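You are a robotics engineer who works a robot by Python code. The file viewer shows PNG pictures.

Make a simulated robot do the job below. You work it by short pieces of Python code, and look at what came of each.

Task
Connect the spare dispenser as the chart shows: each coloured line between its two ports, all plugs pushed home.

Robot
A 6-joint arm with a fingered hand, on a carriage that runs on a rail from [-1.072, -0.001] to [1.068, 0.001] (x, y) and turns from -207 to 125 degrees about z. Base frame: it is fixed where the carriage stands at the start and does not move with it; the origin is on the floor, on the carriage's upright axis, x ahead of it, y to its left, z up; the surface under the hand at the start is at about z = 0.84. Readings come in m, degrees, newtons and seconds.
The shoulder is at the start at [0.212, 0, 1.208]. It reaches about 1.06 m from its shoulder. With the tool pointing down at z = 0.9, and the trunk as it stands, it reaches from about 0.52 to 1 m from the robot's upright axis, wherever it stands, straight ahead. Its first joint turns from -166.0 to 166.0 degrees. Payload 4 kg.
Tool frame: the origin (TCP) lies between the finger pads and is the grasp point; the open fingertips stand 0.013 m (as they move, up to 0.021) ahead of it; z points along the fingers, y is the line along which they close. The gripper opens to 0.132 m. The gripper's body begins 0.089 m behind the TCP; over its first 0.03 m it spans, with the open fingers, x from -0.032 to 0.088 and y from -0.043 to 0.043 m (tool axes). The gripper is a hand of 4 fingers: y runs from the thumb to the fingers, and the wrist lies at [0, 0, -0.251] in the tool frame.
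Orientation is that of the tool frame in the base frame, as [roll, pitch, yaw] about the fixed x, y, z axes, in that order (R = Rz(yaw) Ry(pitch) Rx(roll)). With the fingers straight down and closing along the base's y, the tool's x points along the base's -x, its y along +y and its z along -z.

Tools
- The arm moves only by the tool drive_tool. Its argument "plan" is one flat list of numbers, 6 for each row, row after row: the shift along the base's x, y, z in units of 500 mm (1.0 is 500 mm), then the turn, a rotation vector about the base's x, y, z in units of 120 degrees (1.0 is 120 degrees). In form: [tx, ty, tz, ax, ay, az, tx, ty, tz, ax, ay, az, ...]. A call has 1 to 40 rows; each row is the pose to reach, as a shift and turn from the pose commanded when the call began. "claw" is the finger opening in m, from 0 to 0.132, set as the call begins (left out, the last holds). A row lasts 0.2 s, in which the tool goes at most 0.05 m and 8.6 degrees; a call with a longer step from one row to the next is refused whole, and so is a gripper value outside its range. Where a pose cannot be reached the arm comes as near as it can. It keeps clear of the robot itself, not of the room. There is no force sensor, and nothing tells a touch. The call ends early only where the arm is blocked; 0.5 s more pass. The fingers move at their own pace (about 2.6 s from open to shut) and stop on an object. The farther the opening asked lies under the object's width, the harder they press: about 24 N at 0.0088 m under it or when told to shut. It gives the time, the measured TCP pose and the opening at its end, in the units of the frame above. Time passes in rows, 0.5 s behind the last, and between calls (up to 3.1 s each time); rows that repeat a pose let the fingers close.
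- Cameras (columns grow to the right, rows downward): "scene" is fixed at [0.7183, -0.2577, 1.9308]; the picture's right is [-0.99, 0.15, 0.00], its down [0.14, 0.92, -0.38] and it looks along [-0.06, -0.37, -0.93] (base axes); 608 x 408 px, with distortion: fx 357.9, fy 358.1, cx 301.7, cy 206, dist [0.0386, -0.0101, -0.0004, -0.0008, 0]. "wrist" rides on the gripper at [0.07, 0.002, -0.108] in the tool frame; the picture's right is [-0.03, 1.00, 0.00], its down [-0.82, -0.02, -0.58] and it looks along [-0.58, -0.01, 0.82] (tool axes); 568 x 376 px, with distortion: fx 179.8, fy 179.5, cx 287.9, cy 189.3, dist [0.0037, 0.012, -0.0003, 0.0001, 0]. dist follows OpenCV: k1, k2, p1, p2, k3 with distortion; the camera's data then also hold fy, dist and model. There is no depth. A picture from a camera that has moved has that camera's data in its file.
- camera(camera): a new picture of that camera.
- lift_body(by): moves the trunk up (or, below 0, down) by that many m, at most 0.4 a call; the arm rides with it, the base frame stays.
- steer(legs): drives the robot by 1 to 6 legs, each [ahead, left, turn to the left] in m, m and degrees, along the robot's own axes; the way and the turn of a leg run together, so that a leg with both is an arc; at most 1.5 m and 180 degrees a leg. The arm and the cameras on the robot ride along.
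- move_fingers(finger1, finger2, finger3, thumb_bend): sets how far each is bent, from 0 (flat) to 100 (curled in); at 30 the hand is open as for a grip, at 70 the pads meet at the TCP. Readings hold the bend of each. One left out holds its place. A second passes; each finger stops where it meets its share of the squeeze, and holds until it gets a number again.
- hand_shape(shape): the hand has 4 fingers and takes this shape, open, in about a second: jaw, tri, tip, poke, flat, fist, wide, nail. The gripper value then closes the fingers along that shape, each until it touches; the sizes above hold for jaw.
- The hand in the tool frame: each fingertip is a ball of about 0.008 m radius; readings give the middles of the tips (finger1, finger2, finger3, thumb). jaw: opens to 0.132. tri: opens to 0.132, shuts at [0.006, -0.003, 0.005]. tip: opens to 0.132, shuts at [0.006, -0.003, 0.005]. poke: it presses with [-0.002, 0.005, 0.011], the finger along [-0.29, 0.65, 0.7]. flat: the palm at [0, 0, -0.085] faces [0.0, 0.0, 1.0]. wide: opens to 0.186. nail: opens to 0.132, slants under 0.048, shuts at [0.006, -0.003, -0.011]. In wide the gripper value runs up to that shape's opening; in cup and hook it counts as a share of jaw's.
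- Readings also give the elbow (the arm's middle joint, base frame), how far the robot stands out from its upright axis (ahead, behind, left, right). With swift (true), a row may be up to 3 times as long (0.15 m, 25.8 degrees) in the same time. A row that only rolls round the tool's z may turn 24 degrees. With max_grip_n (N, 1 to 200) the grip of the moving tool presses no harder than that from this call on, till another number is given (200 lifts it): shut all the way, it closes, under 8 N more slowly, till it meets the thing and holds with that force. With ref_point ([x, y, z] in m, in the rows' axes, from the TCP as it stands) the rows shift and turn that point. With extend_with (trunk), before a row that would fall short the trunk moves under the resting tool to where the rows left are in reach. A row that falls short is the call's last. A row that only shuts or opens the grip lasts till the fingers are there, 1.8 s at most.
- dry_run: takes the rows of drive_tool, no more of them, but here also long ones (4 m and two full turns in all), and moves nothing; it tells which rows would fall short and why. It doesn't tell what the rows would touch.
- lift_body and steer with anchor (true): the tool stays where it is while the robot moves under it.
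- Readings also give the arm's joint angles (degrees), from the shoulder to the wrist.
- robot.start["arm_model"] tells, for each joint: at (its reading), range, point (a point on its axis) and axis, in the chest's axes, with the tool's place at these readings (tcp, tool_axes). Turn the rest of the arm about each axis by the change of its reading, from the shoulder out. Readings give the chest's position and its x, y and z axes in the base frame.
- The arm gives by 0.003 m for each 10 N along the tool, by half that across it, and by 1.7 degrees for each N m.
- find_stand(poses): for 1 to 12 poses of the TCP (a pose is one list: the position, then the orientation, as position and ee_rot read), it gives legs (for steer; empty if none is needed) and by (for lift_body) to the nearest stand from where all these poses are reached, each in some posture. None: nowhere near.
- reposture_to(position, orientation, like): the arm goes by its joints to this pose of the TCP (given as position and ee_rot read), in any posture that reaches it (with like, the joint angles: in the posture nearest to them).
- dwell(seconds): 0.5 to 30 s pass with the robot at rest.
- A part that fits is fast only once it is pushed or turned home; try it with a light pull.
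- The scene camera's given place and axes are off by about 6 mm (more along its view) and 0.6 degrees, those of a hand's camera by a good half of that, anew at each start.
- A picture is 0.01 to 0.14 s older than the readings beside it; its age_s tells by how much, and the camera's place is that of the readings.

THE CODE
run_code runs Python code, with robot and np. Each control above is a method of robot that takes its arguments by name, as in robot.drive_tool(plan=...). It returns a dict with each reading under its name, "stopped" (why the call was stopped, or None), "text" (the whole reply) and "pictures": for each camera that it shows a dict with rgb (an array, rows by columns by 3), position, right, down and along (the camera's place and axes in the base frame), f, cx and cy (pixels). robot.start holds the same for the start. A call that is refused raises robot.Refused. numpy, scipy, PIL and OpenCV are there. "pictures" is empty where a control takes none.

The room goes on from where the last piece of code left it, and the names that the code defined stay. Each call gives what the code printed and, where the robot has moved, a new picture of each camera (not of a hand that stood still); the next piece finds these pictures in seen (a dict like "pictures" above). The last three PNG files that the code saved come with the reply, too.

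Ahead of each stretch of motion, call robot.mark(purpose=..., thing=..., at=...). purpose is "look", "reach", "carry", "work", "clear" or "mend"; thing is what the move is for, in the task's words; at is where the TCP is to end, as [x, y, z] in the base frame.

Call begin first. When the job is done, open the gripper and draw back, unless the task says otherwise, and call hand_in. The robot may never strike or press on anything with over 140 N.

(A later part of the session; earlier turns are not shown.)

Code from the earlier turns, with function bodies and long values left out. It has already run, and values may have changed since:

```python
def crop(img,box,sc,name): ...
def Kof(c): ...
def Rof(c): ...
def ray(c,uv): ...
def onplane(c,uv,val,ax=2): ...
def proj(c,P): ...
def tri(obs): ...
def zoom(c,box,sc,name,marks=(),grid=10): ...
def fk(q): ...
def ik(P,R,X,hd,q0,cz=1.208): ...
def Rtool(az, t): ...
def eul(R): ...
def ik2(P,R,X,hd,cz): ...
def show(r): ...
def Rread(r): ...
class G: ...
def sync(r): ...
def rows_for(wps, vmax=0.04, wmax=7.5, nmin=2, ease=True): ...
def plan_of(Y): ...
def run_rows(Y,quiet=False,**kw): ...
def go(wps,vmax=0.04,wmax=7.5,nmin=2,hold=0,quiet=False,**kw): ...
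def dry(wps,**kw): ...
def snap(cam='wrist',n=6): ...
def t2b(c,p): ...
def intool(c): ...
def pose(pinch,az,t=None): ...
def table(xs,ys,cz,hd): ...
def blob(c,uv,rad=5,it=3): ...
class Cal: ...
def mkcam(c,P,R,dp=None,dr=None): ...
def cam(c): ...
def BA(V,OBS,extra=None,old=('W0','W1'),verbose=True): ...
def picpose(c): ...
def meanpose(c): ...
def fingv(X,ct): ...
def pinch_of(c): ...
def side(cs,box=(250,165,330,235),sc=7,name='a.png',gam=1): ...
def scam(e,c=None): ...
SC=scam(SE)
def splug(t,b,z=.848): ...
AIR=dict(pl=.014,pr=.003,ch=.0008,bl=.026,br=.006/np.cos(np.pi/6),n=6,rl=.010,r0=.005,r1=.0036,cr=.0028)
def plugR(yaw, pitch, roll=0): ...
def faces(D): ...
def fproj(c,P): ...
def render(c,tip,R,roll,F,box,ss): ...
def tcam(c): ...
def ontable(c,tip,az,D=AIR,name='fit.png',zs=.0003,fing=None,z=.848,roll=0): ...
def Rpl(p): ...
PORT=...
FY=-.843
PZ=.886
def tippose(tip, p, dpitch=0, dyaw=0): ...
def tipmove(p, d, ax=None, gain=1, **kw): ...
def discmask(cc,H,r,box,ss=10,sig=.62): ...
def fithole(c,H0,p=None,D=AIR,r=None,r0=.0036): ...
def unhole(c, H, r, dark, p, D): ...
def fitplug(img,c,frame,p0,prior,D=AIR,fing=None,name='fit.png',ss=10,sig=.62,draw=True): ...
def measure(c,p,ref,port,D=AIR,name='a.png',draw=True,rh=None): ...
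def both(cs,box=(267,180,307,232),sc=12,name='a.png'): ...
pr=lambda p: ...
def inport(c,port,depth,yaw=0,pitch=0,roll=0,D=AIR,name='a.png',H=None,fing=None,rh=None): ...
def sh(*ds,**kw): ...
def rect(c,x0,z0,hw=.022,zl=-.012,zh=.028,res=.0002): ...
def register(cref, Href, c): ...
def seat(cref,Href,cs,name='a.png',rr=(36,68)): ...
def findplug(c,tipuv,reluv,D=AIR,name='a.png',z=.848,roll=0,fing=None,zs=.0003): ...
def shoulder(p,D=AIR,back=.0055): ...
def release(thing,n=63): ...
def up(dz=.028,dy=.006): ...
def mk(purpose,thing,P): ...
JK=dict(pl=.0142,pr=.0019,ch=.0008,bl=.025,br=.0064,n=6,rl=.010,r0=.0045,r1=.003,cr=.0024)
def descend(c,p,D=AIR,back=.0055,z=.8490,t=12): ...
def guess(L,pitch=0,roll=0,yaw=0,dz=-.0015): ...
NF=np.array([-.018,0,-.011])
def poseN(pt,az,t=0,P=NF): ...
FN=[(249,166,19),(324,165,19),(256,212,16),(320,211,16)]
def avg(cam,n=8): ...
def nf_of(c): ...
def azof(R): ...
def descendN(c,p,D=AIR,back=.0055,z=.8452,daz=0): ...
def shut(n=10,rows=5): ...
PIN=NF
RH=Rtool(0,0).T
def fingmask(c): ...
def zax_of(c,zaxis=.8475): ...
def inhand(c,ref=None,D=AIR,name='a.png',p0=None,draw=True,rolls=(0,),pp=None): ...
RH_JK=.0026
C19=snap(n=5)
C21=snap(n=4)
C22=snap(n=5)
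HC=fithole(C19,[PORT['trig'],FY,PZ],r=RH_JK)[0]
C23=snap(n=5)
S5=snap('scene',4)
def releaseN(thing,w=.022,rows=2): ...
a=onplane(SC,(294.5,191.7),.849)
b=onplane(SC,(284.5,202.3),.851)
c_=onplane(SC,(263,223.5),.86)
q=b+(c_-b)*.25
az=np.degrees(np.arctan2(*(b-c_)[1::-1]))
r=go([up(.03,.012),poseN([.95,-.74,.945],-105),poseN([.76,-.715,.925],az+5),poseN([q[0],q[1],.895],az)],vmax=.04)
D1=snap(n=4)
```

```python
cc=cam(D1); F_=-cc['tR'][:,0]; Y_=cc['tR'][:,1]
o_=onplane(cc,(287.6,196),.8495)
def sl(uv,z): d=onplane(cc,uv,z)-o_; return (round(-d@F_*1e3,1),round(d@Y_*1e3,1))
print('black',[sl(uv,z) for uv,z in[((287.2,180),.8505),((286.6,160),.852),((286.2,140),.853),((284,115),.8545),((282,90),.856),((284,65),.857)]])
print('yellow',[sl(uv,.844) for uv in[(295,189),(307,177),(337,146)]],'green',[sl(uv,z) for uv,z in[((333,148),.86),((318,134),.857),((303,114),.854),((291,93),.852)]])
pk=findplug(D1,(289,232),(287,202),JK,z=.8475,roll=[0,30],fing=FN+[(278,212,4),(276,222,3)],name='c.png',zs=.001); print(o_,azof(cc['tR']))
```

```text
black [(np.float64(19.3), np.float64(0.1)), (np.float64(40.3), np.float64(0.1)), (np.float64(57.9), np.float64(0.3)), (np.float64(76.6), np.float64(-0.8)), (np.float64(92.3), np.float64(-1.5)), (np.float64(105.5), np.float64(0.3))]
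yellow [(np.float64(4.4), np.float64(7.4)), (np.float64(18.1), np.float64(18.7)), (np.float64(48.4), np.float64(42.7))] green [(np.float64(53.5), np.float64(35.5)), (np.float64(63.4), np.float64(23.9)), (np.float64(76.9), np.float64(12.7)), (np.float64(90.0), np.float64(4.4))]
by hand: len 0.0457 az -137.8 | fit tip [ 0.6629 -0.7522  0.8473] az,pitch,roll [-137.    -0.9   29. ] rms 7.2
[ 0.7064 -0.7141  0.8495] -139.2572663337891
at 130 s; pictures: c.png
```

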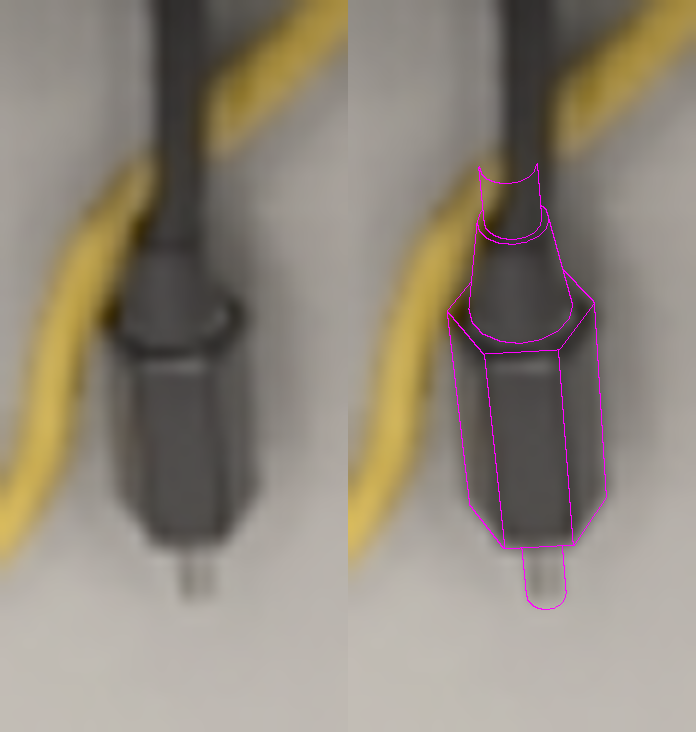

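```python
off=G.P+G.R@NF-nf_of(D1); off[2]=0; Fh=F_*[1,1,0]/np.linalg.norm(F_[:2])
q=o_-Fh*.022+off; az=azof(G.R)
r=go([poseN([q[0],q[1],.868],az,-4),poseN([q[0],q[1],.8512],az,-4)],vmax=.016,claw=.013); print(r['fingertips'])
D2=snap(n=3); print(nf_of(D2)); r=shut(12,4); D3=snap(n=3)
mk('carry','black line, other plug, off the yellow line toward CONTROLLER START',poseN([.87,-.75,.848],-90)[0])
r=run_rows(np.array([[0,0,.007,0,0,0],[0,0,.016,0,0,0],[.002,0,.027,0,0,0],[.006,-.001,.04,0,0,0]],float)); print(r['width'],r['fingertips'])
D4=snap(n=3); both([D2,D3,D4],box=(240,100,340,290),sc=4,name='b.png')
```

```text
5 rows; cmd [ 0.7357 -0.6884  0.8415] err mm [ 0.2 -0.9  1.8] deg [0.37 0.18 0.05] w 0.012 q [39.9, 27.4, 0.0, 113.4, 4.8, 41.8, -36.4] t 130.8
[[0.018, 0.0139, -0.0103], [-0.0185, 0.0136, -0.0112], [-0.0177, -0.0142, -0.011], [0.0182, -0.0154, -0.0117]]
[ 0.7232 -0.7003  0.8518]
4 rows; cmd [ 0.7357 -0.6884  0.8415] err mm [ 0.4 -1.3  2. ] deg [0.09 0.21 0.13] w 0.0 q [39.9, 27.3, 0.0, 113.4, 4.8, 41.7, -36.4] t 132.3
0.0 [[0.0187, 0.0086, -0.0099], [-0.0181, 0.0096, -0.0109], [-0.0185, -0.007, -0.01], [0.0177, -0.0074, -0.0105]]
4 rows; cmd [ 0.7417 -0.6894  0.8815] err mm [ 1.8  0.  -0.6] deg [0.23 0.2  0.24] w 0.0 q [39.2, 24.0, 0.0, 111.5, 4.4, 47.1, -35.1] t 133.7
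0.0 [[0.0187, 0.0086, -0.0099], [-0.0181, 0.0096, -0.0109], [-0.0185, -0.007, -0.01], [0.0177, -0.0074, -0.0105]]
at 134 s; pictures: scene, wrist, b.png
```

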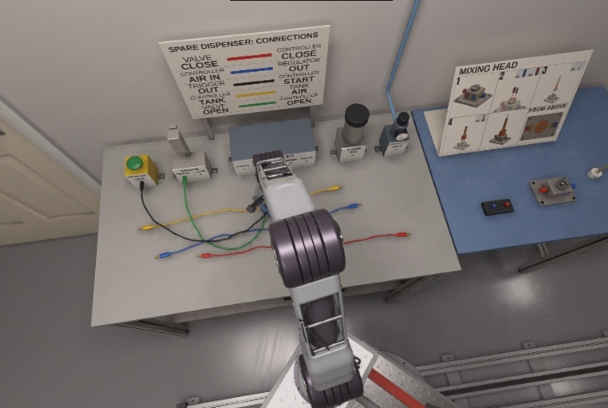

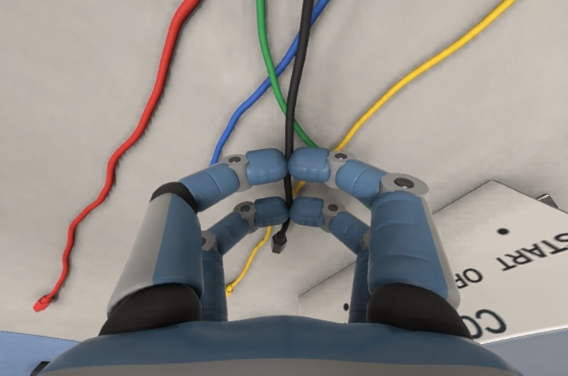

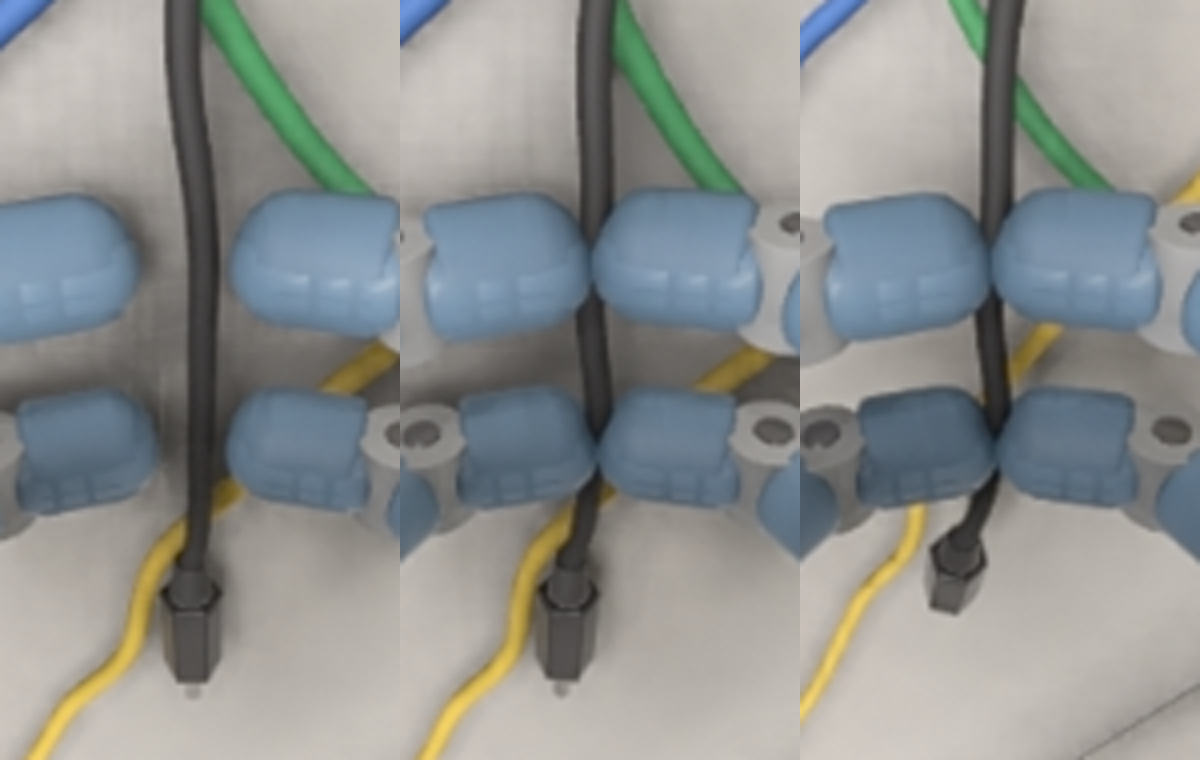

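```python
r=go([poseN([.765,-.70,.925],-122,0),poseN([.855,-.728,.915],-96,0),poseN([.884,-.750,.875],-88,-3),poseN([.885,-.752,.855],-88,-4)],vmax=.03)
D5=snap(n=3)
mk('reach','black line, other plug: grip behind its shoulder',poseN([.883,-.787,.846],-90)[0])
r=run_rows(np.zeros((2,6)),claw=.022,quiet=True)
D6=snap(n=4); print(D6['k']); both([D5,D6],box=(225,100,350,290),sc=5,name='b.png')
```

```text
10 rows; cmd [ 0.8843 -0.7333  0.8453] err mm [ 0.6 -0.2 -1.1] deg [-0.2   0.09  0.11] w 0.0 q [24.8, 36.6, 0.0, 95.5, 1.7, 51.5, -70.1] t 136.0
4
at 137 s; pictures: scene, wrist, b.png
```

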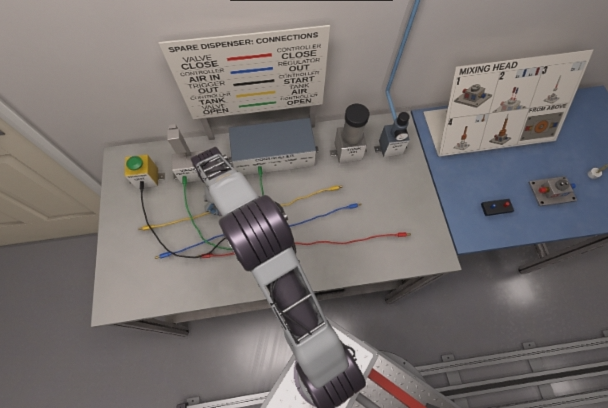

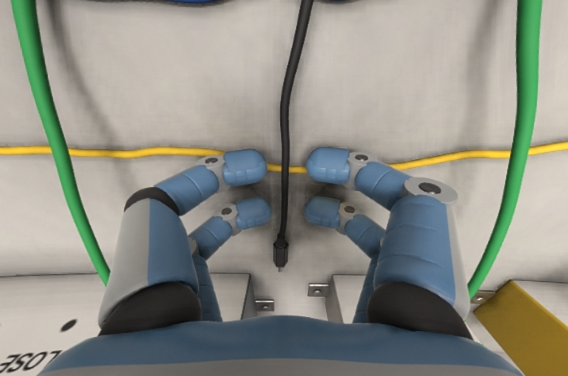

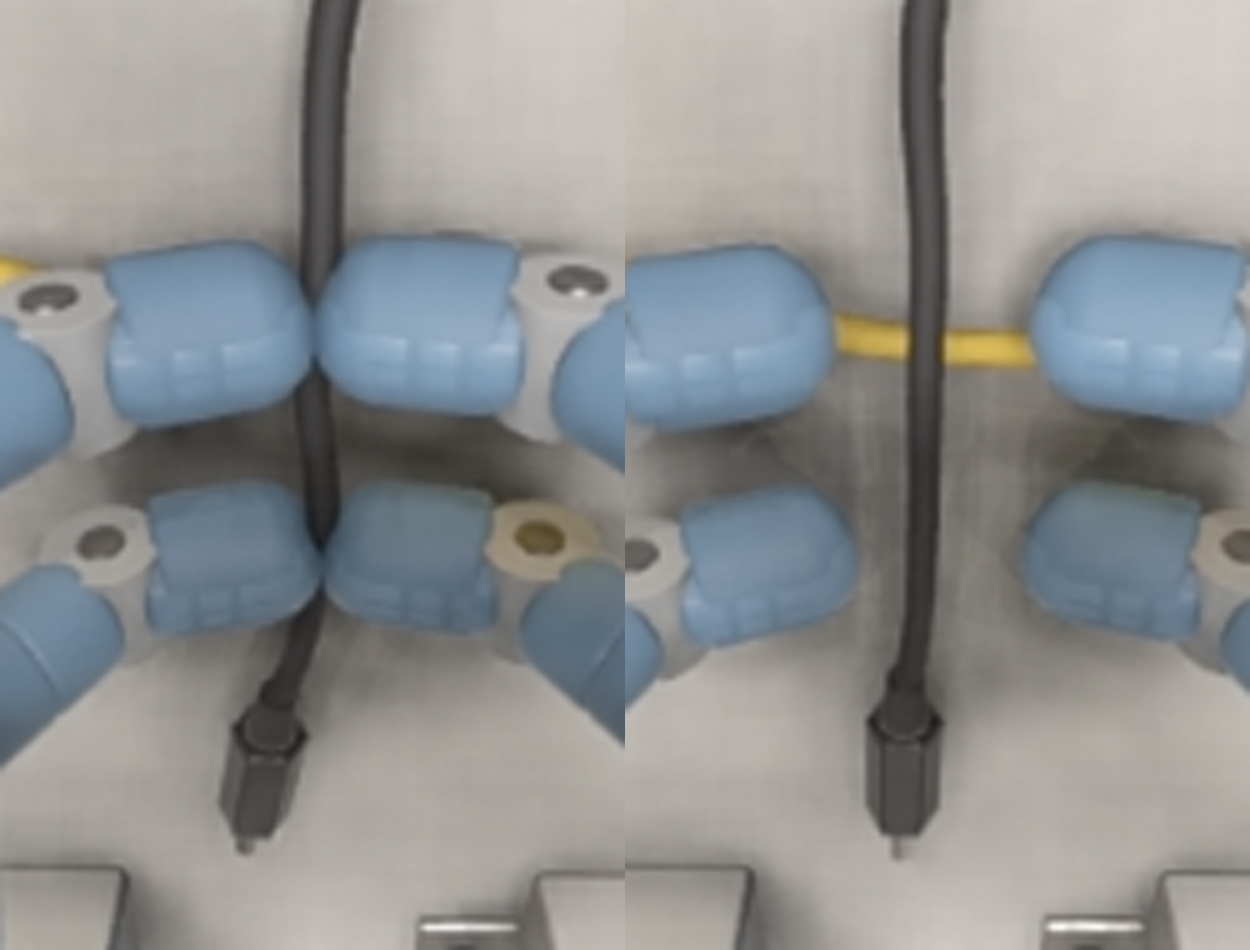

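```python
pk=findplug(D6,(279.4,270),(281,236),JK,z=.8475,roll=30,fing=FN,name='c.png'); d=shoulder(pk,JK,.006)-nf_of(D6); print(d)
q=G.P+G.R@NF+d; az=azof(G.R)+(pk[3]-azof(cam(D6)['tR'])+180)%360-180
r=go([poseN([*(q-d*.15)[:2],.8545],az,-1),poseN([*q[:2],.8452],az)],vmax=.014)
D7=snap(n=3); u=proj(cam(D7),[pk[:3],shoulder(pk,JK,.01)-[0,0,.002]]); pk=findplug(D7,u[0],u[1],JK,z=.8475,roll=30,fing=FN,name='c.png'); e=shoulder(pk,JK,.006)-nf_of(D7); print(e)
if np.linalg.norm(e[:2])<.003:
    r=shut(12,4); D8=snap(n=4); both([D7,D8],box=(245,140,330,260),sc=6,name='b.png')
```

```text
by hand: len 0.0465 az -92.3 | fit tip [ 0.8793 -0.8312  0.8476] az,pitch,roll [-91.6  -0.8  30. ] rms 5.9
[-0.0052 -0.0332 -0.0041]
5 rows; cmd [ 0.8803 -0.7672  0.8342] err mm [ 1.1 -0.4  3. ] deg [0.11 0.4  0.17] w 0.0231 q [25.9, 38.8, 0.0, 92.6, -0.3, 48.8, -66.2] t 138.8
by hand: len 0.0493 az -91.6 | fit tip [ 0.8796 -0.8325  0.8477] az,pitch,roll [-91.5  -0.6  30.7] rms 5.1
[-0.     -0.002   0.0013]
4 rows; cmd [ 0.8803 -0.7672  0.8342] err mm [ 0.3 -0.7  3.1] deg [-0.09  0.2  -0.03] w 0.0002 q [25.9, 38.7, 0.0, 92.5, -0.3, 48.8, -66.2] t 140.1
0.0002 [[0.0182, 0.0079, -0.0101], [-0.0182, 0.0077, -0.0097], [-0.0178, -0.0073, -0.01], [0.0181, -0.0088, -0.0102]]
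at 140 s; pictures: scene, wrist, c.png, b.png
```

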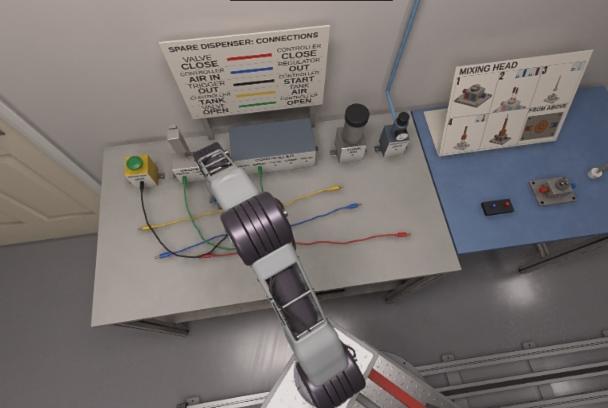

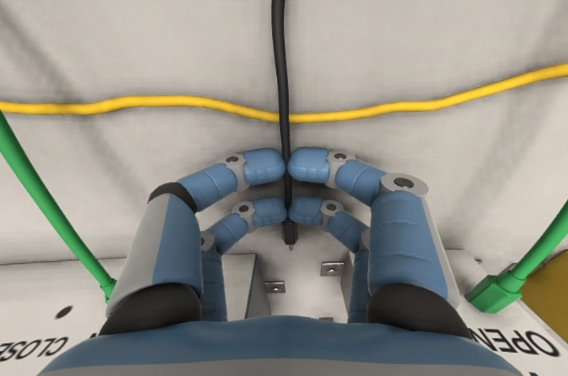

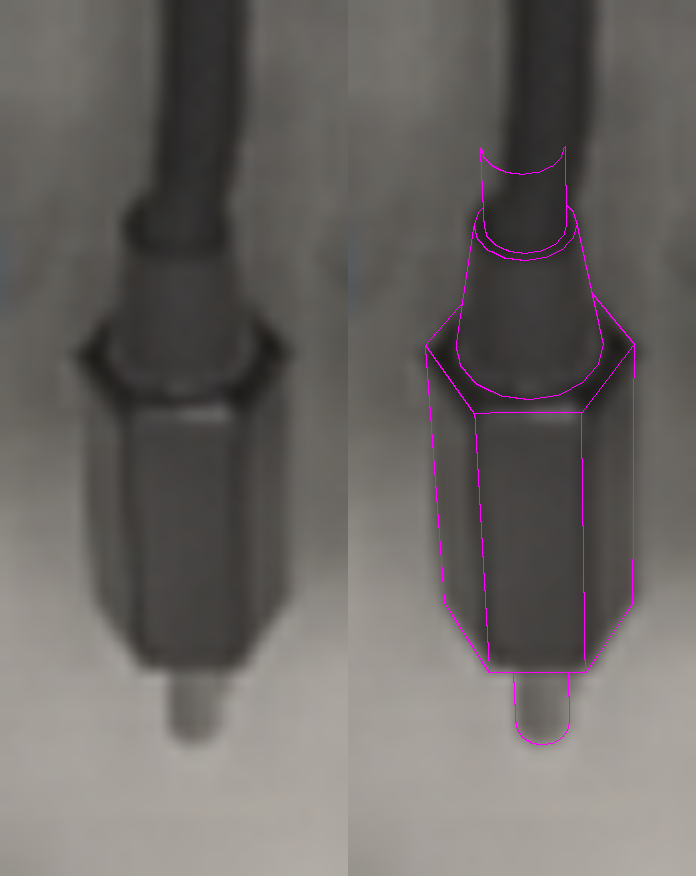

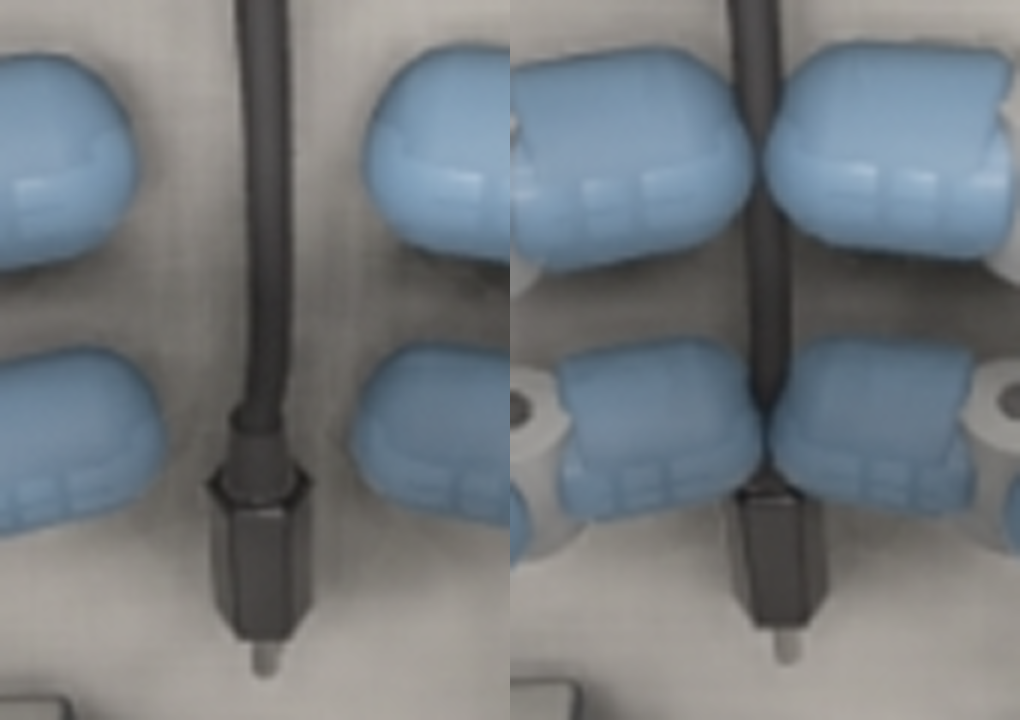

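```python
mk('carry','black line, other plug, to CONTROLLER START',poseN([.818,-.812,.887],270)[0])
r=run_rows(np.array([[0,0,.007,0,0,0],[0,.001,.015,0,0,0],[-.003,.003,.024,0,0,0],[-.009,.005,.033,0,0,0]],float)); print(r['width'],r['fingertips'])
D9=snap(n=4); print(D9['k']); both([D8,D9],box=(255,150,320,260),sc=7,name='b.png')
```

```text
4 rows; cmd [ 0.8713 -0.7622  0.8672] err mm [ 1.6 -0.3 -1.8] deg [0.21 0.19 0.17] w 0.0002 q [26.4, 35.6, 0.0, 93.1, -0.2, 51.4, -66.9] t 141.6
0.0002 [[0.0182, 0.0079, -0.0101], [-0.0179, 0.0067, -0.0105], [-0.018, -0.0068, -0.0111], [0.0182, -0.0087, -0.0093]]
5
at 142 s; pictures: scene, wrist, b.png
```

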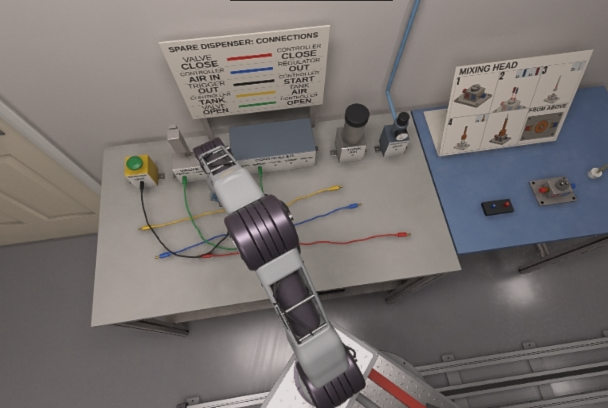

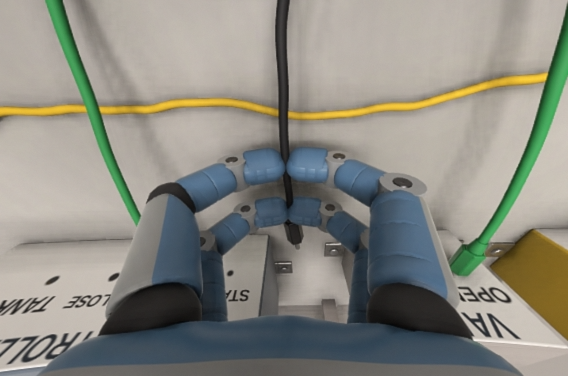

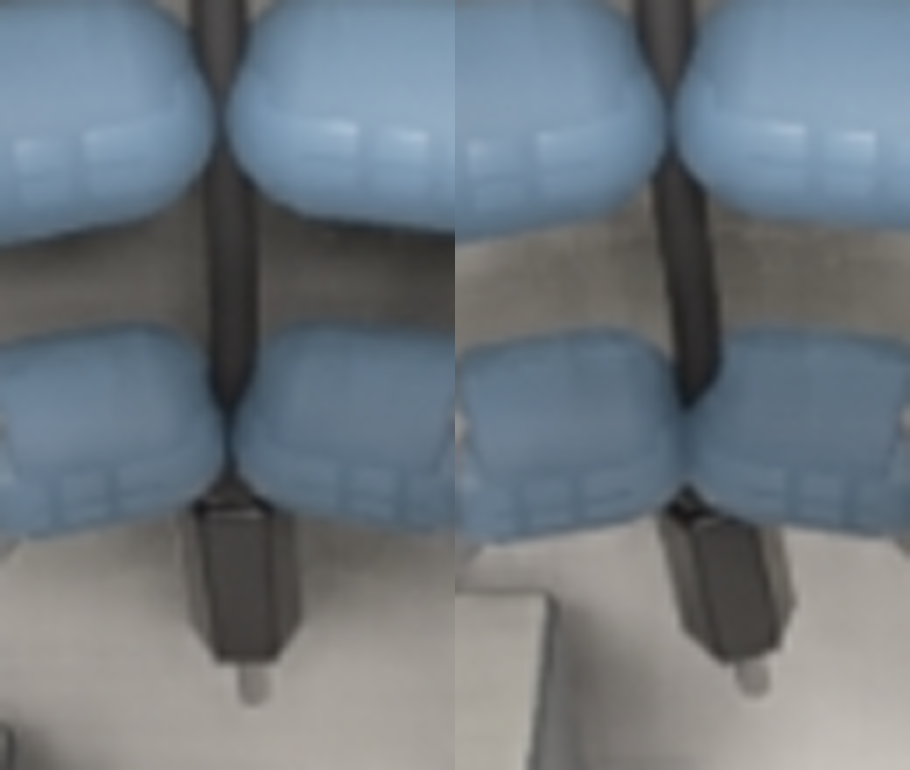

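```python
def fingmask(c):
    v=proj(tcam(c),[-.018,0,-.011])[1]; u=proj(tcam(c),[-.018,c['tips'][1:3,1].mean(),-.011])[0]
    return [(u-13.5,v+1,14.3),(u+13.5,v+1,14.3),(u-26,v+2,16),(u+26,v+2,16),(u,v-3,13.5),(u,v-16,16)]
def inhand(c,ref=None,D=AIR,name='a.png',p0=None,draw=True,rolls=(0,),pp=None):
    pin=c['tips'][1:3].mean(0)*[0,1,0]+PIN;best=None
    ref=np.array([-(D['pl']+D['bl']+.0077),0,.002]) if ref is None else ref
    pp=pp or G.pp
    for dr in rolls:
        q0=np.array(p0,float)+[0,0,0,0,0,dr]
        pr=lambda p:np.r_[((pin-p[:3])@Rpl(p)-ref)/np.array([.0003,.0015,.002]),(p[4]-pp[0])/pp[1],(p[5]-q0[5])/20]
        p,e,sd=fitplug(c['f32'],tcam(c),RH,q0,pr,D,fingmask(c),name,draw=False)
        if best is None or e<best[1]: best=(p,e,pr)
    p,e,pr=best
    if draw: p,e,sd=fitplug(c['f32'],tcam(c),RH,p,pr,D,fingmask(c),name)
    rf=(pin-p[:3])@Rpl(p); print('tip mm (from pinch)',((p[:3]-PIN)@RH*1e3).round(1),'yaw/pitch/roll',p[3:].round(1),'pinch in plug',(rf*1e3).round(1),'rms',round(e,1),'px',proj(tcam(c),p[:3]).round(2))
    return p,rf
G.pp=(-3,1.)
p9,_=inhand(D9,None,JK,p0=guess(.047,-3,25,8,dz=-.002)+[0,.001,0,0,0,0],name='b.png')
PORT['start']=.8180
r=go([tippose([.845,FY+.017,PZ-.001],p9,dyaw=2),tippose([PORT['start'],FY+.014,PZ],p9)],vmax=.02,wmax=6)
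D10=snap(n=5); p10,e,ax=measure(D10,p9,None,'start',JK,rh=RH_JK)
```

```text
tip mm (from pinch) [46.1  7.8 -3. ] yaw/pitch/roll [ 8.3 -3.  19. ] pinch in plug [-46.8  -1.1   0.6] rms 6.4 px [297.6  247.82]
5 rows; cmd [ 0.8195 -0.765   0.8746] err mm [ 2.4 -0.5 -0.8] deg [-0.04  0.14  0.02] w 0.0002 q [30.9, 31.9, 0.0, 98.6, -1.5, 46.6, -63.8] t 143.3
tip mm (from pinch) [46.   8.9 -3.3] yaw/pitch/roll [10.1 -3.2 19.2] pinch in plug [-46.9  -0.3   0.7] rms 6.6 px [298.74 247.37]
hole px [297.97 256.99] [ 0.8179 -0.843   0.8858] rms 3.6 | tip-hole mm [ 2.5 13.3 -1.2] | world yaw,pitch 1.9 -0.2 | tip(cmd)-tip [-1.4  0.6  1. ]
at 143 s; pictures: scene, wrist, b.png, a.png
```

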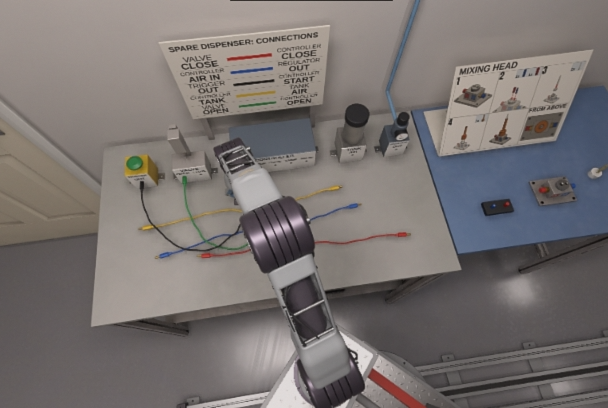

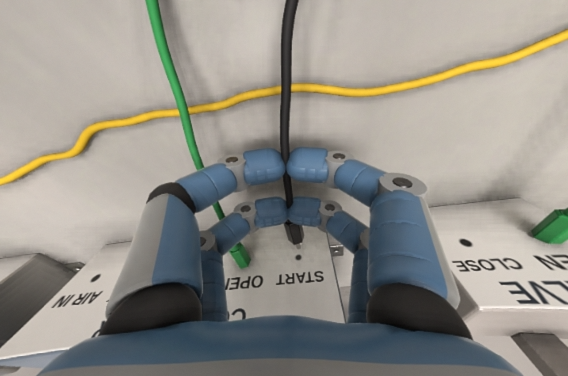

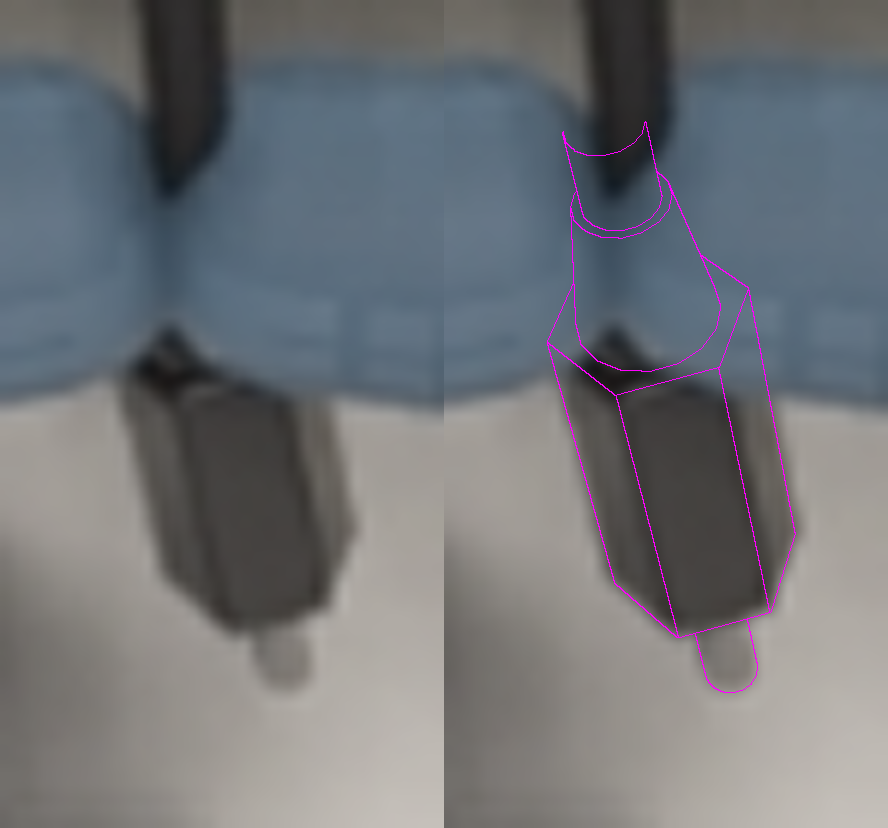

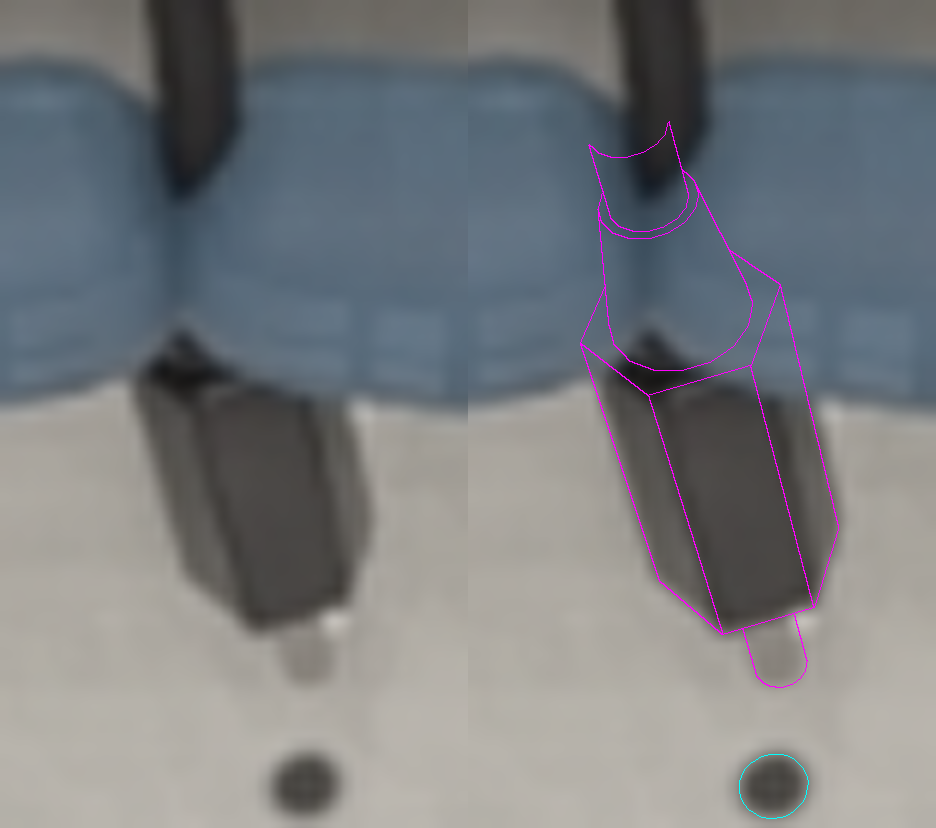

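```python
r=go([tipmove(p10,np.array([0,.0035,.0007])-e)],vmax=.006)
D11=snap(n=5); p11,e,ax=measure(D11,p10,None,'start',JK,rh=RH_JK)
```

```text
4 rows; cmd [ 0.817  -0.7748  0.8765] err mm [ 1.5  0.3 -1.1] deg [-0.03  0.24  0.02] w 0.0002 q [31.4, 32.7, 0.0, 96.8, -1.5, 47.6, -64.4] t 144.4
tip mm (from pinch) [45.8 10.1 -3. ] yaw/pitch/roll [11.2 -3.1 19.4] pinch in plug [-46.9  -0.3   0.5] rms 6.0 px [300.14 247.6 ]
hole px [298.82 248.77] [ 0.8184 -0.843   0.8857] rms 3.4 | tip-hole mm [1.6 3.6 1.3] | world yaw,pitch 3.0 -0.1 | tip(cmd)-tip [-2.2  0.5  0.9]
at 144 s; pictures: scene, wrist, a.png
```

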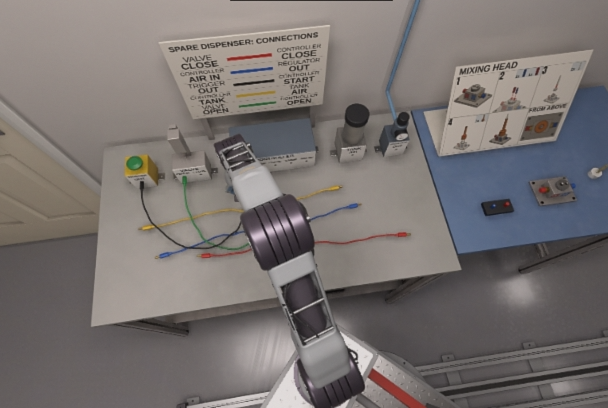

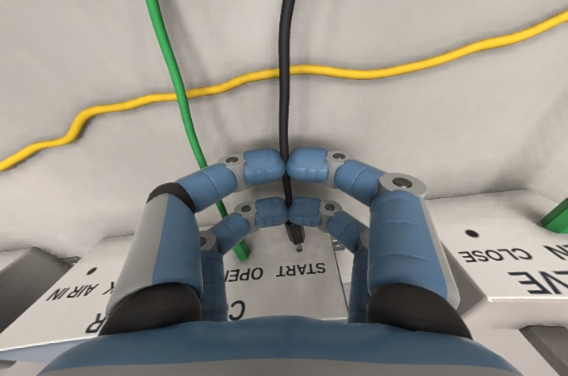

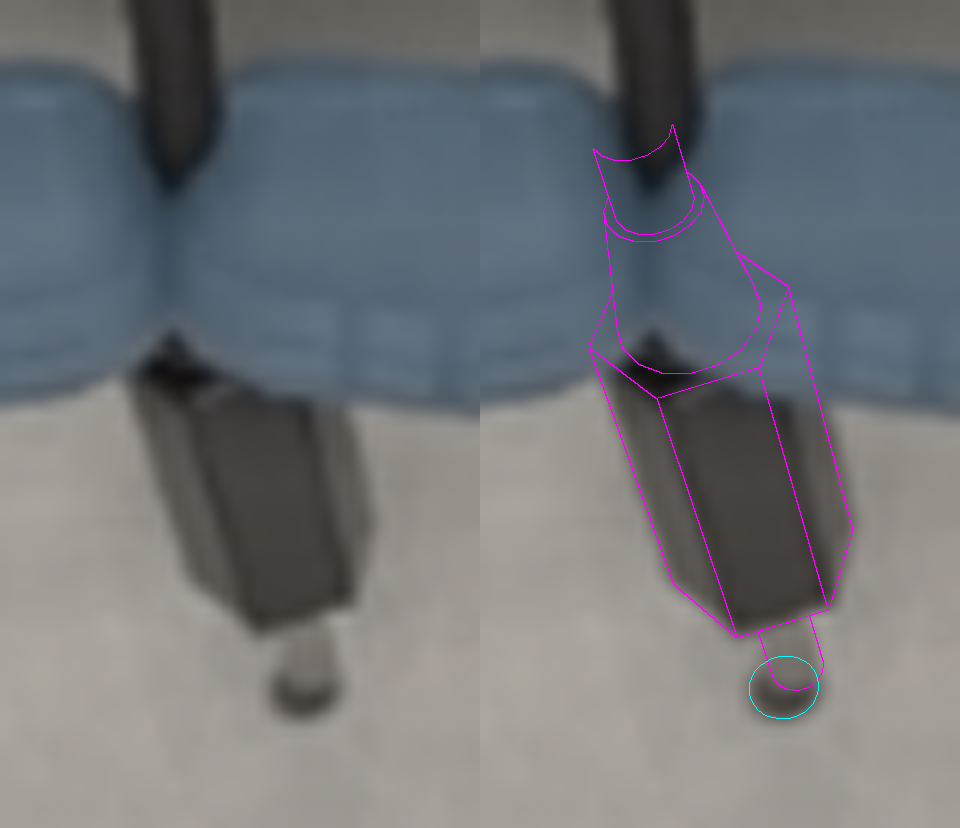

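```python
mk('work','black plug into CONTROLLER START',G.P+[0,-.019,0])
r=sh([-.0018,-.0018,-.0006],[-.0018,-.008,-.0006],vmax=.004); print(r['fingertips'])
D12=snap(n=4); both([D11,D12],box=(277,215,315,262),sc=12,name='b.png'); G.pp=(-3,2); p12,_=inhand(D12,None,JK,p0=p11,draw=False)
def worldang(c,p):
    ax=cam(c)['tR']@Rpl(p)[:,0]; return np.degrees(np.arctan2(ax[0],-ax[1])).round(1),np.degrees(np.arcsin(ax[2])).round(1)
print(worldang(D12,p12))
```

```text
4 rows; cmd [ 0.8152 -0.7828  0.8759] err mm [ 0.3  0.7 -0.2] deg [-0.03  0.24  0.32] w 0.0002 q [31.8, 33.6, 0.0, 95.4, -1.4, 48.1, -64.9] t 145.7
[[0.017, 0.0071, -0.0094], [-0.0179, 0.007, -0.0104], [-0.0185, -0.006, -0.0107], [0.0182, -0.0087, -0.0093]]
tip mm (from pinch) [45.4 11.6 -4. ] yaw/pitch/roll [13.3 -4.1 18.8] pinch in plug [-46.9  -0.4   0.6] rms 6.2 px [301.85 246.32]
(np.float64(5.2), np.float64(-1.0))
at 146 s; pictures: scene, wrist, b.png
```

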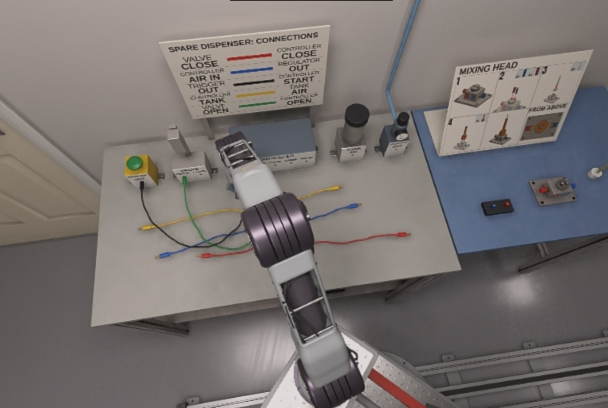

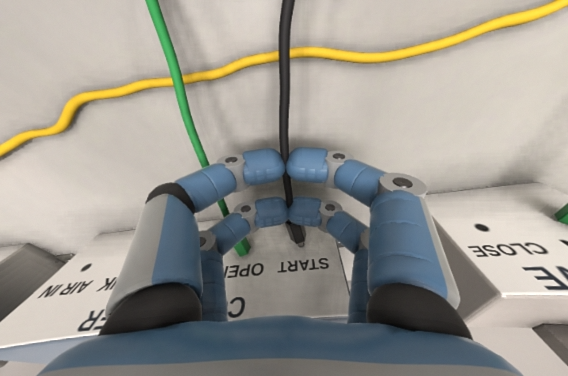

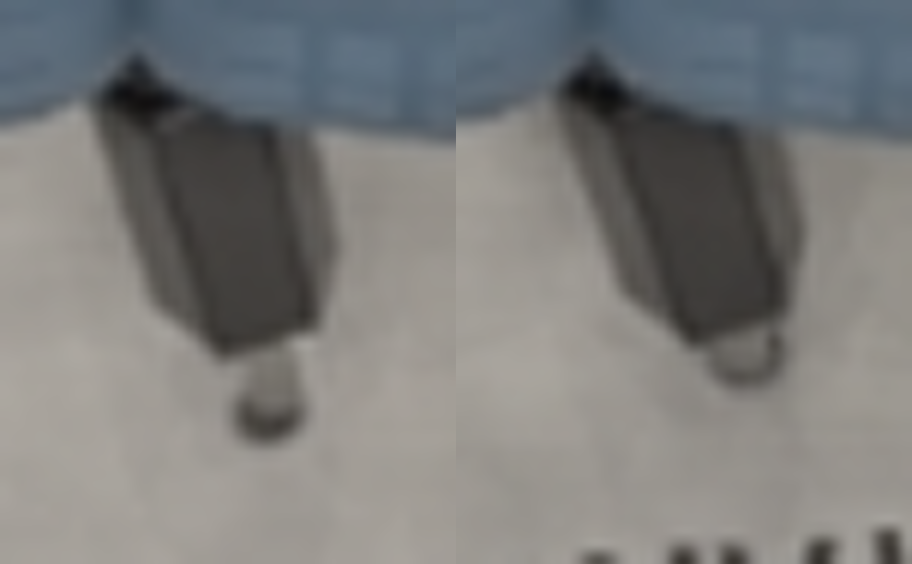

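```python
mk('work','black line: push plug home in CONTROLLER START',G.P+[.004,-.015,0])
r=sh([.0035,-.001,0],[.004,-.015,0],vmax=.004,max_grip_n=200)
print('cmd',G.P,'lag',(np.array(r['position'])-G.P)*1e3)
D13=snap()
HD=fithole(D10,[PORT['start'],FY,PZ],r=RH_JK)[0]
seat(D10,HD,[D12,D13],rr=(26,64))
```

```text
6 rows; cmd [ 0.8192 -0.7978  0.8759] err mm [ 1.6  2.6 -0.6] deg [-0.02  0.33  0.11] w 0.0002 q [31.7, 35.1, 0.0, 92.7, -1.5, 49.4, -64.7] t 147.3
cmd [ 0.8192 -0.7978  0.8759] lag [ 1.5895  2.5909 -0.5998]
[ 0.8181 -0.843   0.8864] 0.97 pinch [ 0.8135 -0.7991  0.888 ]
[ 0.8183 -0.843   0.8868] 0.95 pinch [ 0.8178 -0.8119  0.8867]
at 147 s; pictures: scene, wrist, a.png
```

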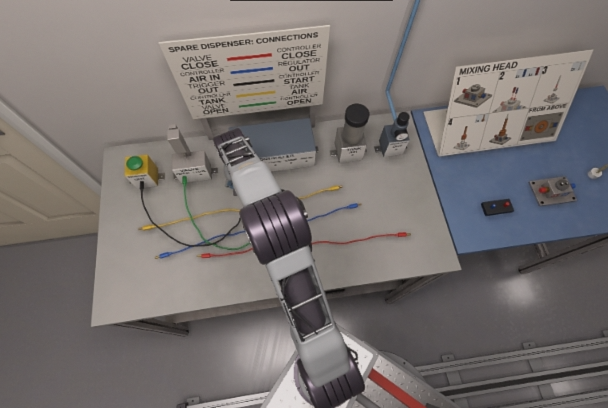

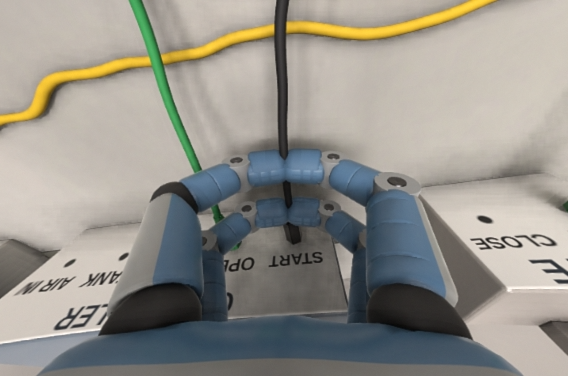

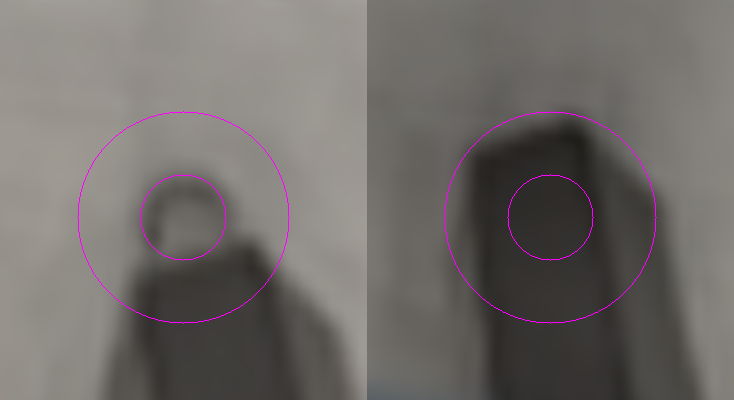

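```python
r=sh([0,-.0028,0],vmax=.004)
print('cmd',G.P,'lag',(np.array(r['position'])-G.P)*1e3)
D14=snap()
seat(D10,HD,[D13,D14],rr=(26,64))
both([D13,D14],(255,190,325,260),7,'b.png')
```

```text
2 rows; cmd [ 0.8192 -0.8006  0.8759] err mm [ 0.9  5.2 -1.7] deg [0.08 0.32 0.21] w 0.0002 q [31.7, 35.3, 0.0, 92.5, -1.4, 49.5, -64.7] t 147.8
cmd [ 0.8192 -0.8006  0.8759] lag [ 0.8895  5.1909 -1.6998]
[ 0.8183 -0.843   0.8868] 0.95 pinch [ 0.8178 -0.8119  0.8867]
[ 0.8183 -0.843   0.8866] 0.95 pinch [ 0.8181 -0.8122  0.8863]
at 148 s; pictures: scene, wrist, a.png, b.png
```

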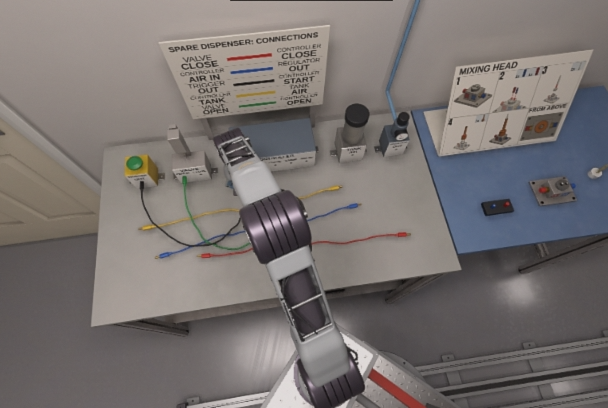

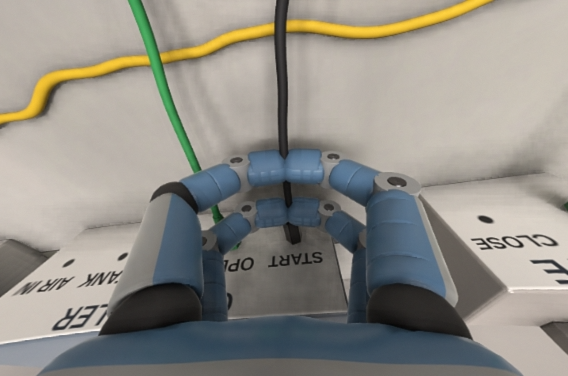

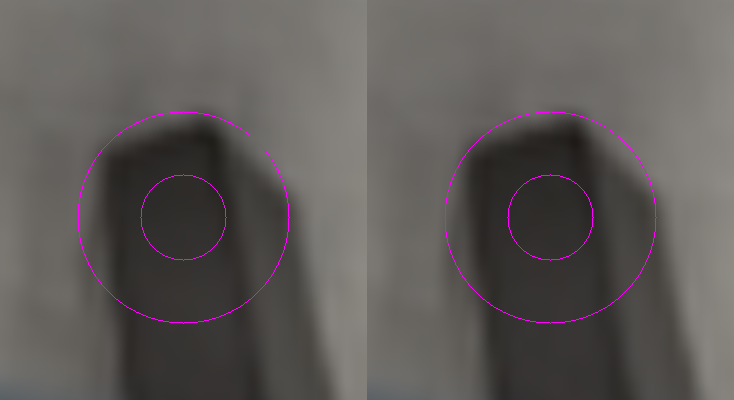

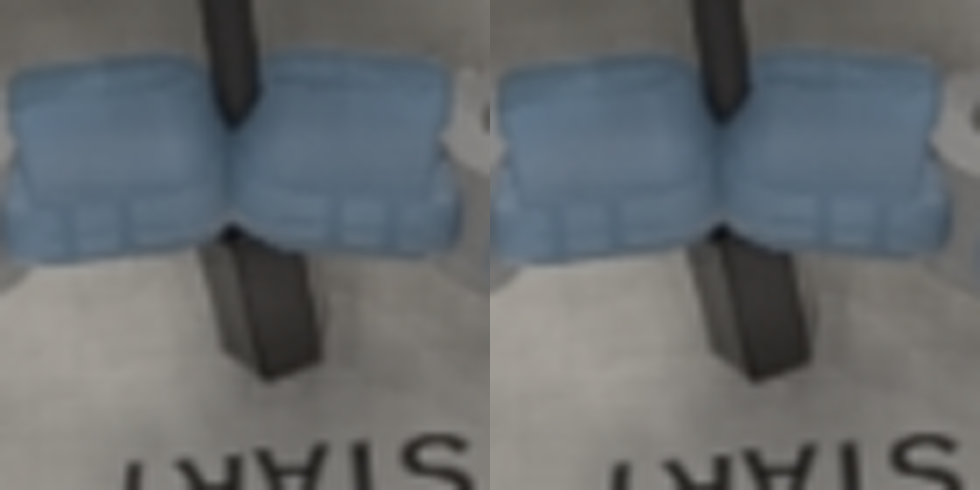

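```python
mk('work','black line: light pull on plug in CONTROLLER START',G.P+[0,.0064,0])
r=sh([0,.0064,0],vmax=.004)
print('cmd',G.P,'lag',(np.array(r['position'])-G.P)*1e3)
D15=snap()
seat(D10,HD,[D14,D15],rr=(26,64))
S=snap('scene',4)
zoom(S,(120,150,430,290),4,'b.png')
```

```text
4 rows; cmd [ 0.8192 -0.7942  0.8759] err mm [-0.1 -0.  -1.3] deg [-0.13  0.25  0.12] w 0.0002 q [31.7, 35.0, 0.0, 93.0, -1.5, 49.2, -64.7] t 148.8
cmd [ 0.8192 -0.7942  0.8759] lag [-0.1105 -0.0091 -1.2998]
[ 0.8183 -0.843   0.8866] 0.95 pinch [ 0.8181 -0.8122  0.8863]
[ 0.8185 -0.843   0.8864] 0.94 pinch [ 0.8176 -0.8108  0.8869]
at 149 s; pictures: scene, wrist, a.png, b.png
```

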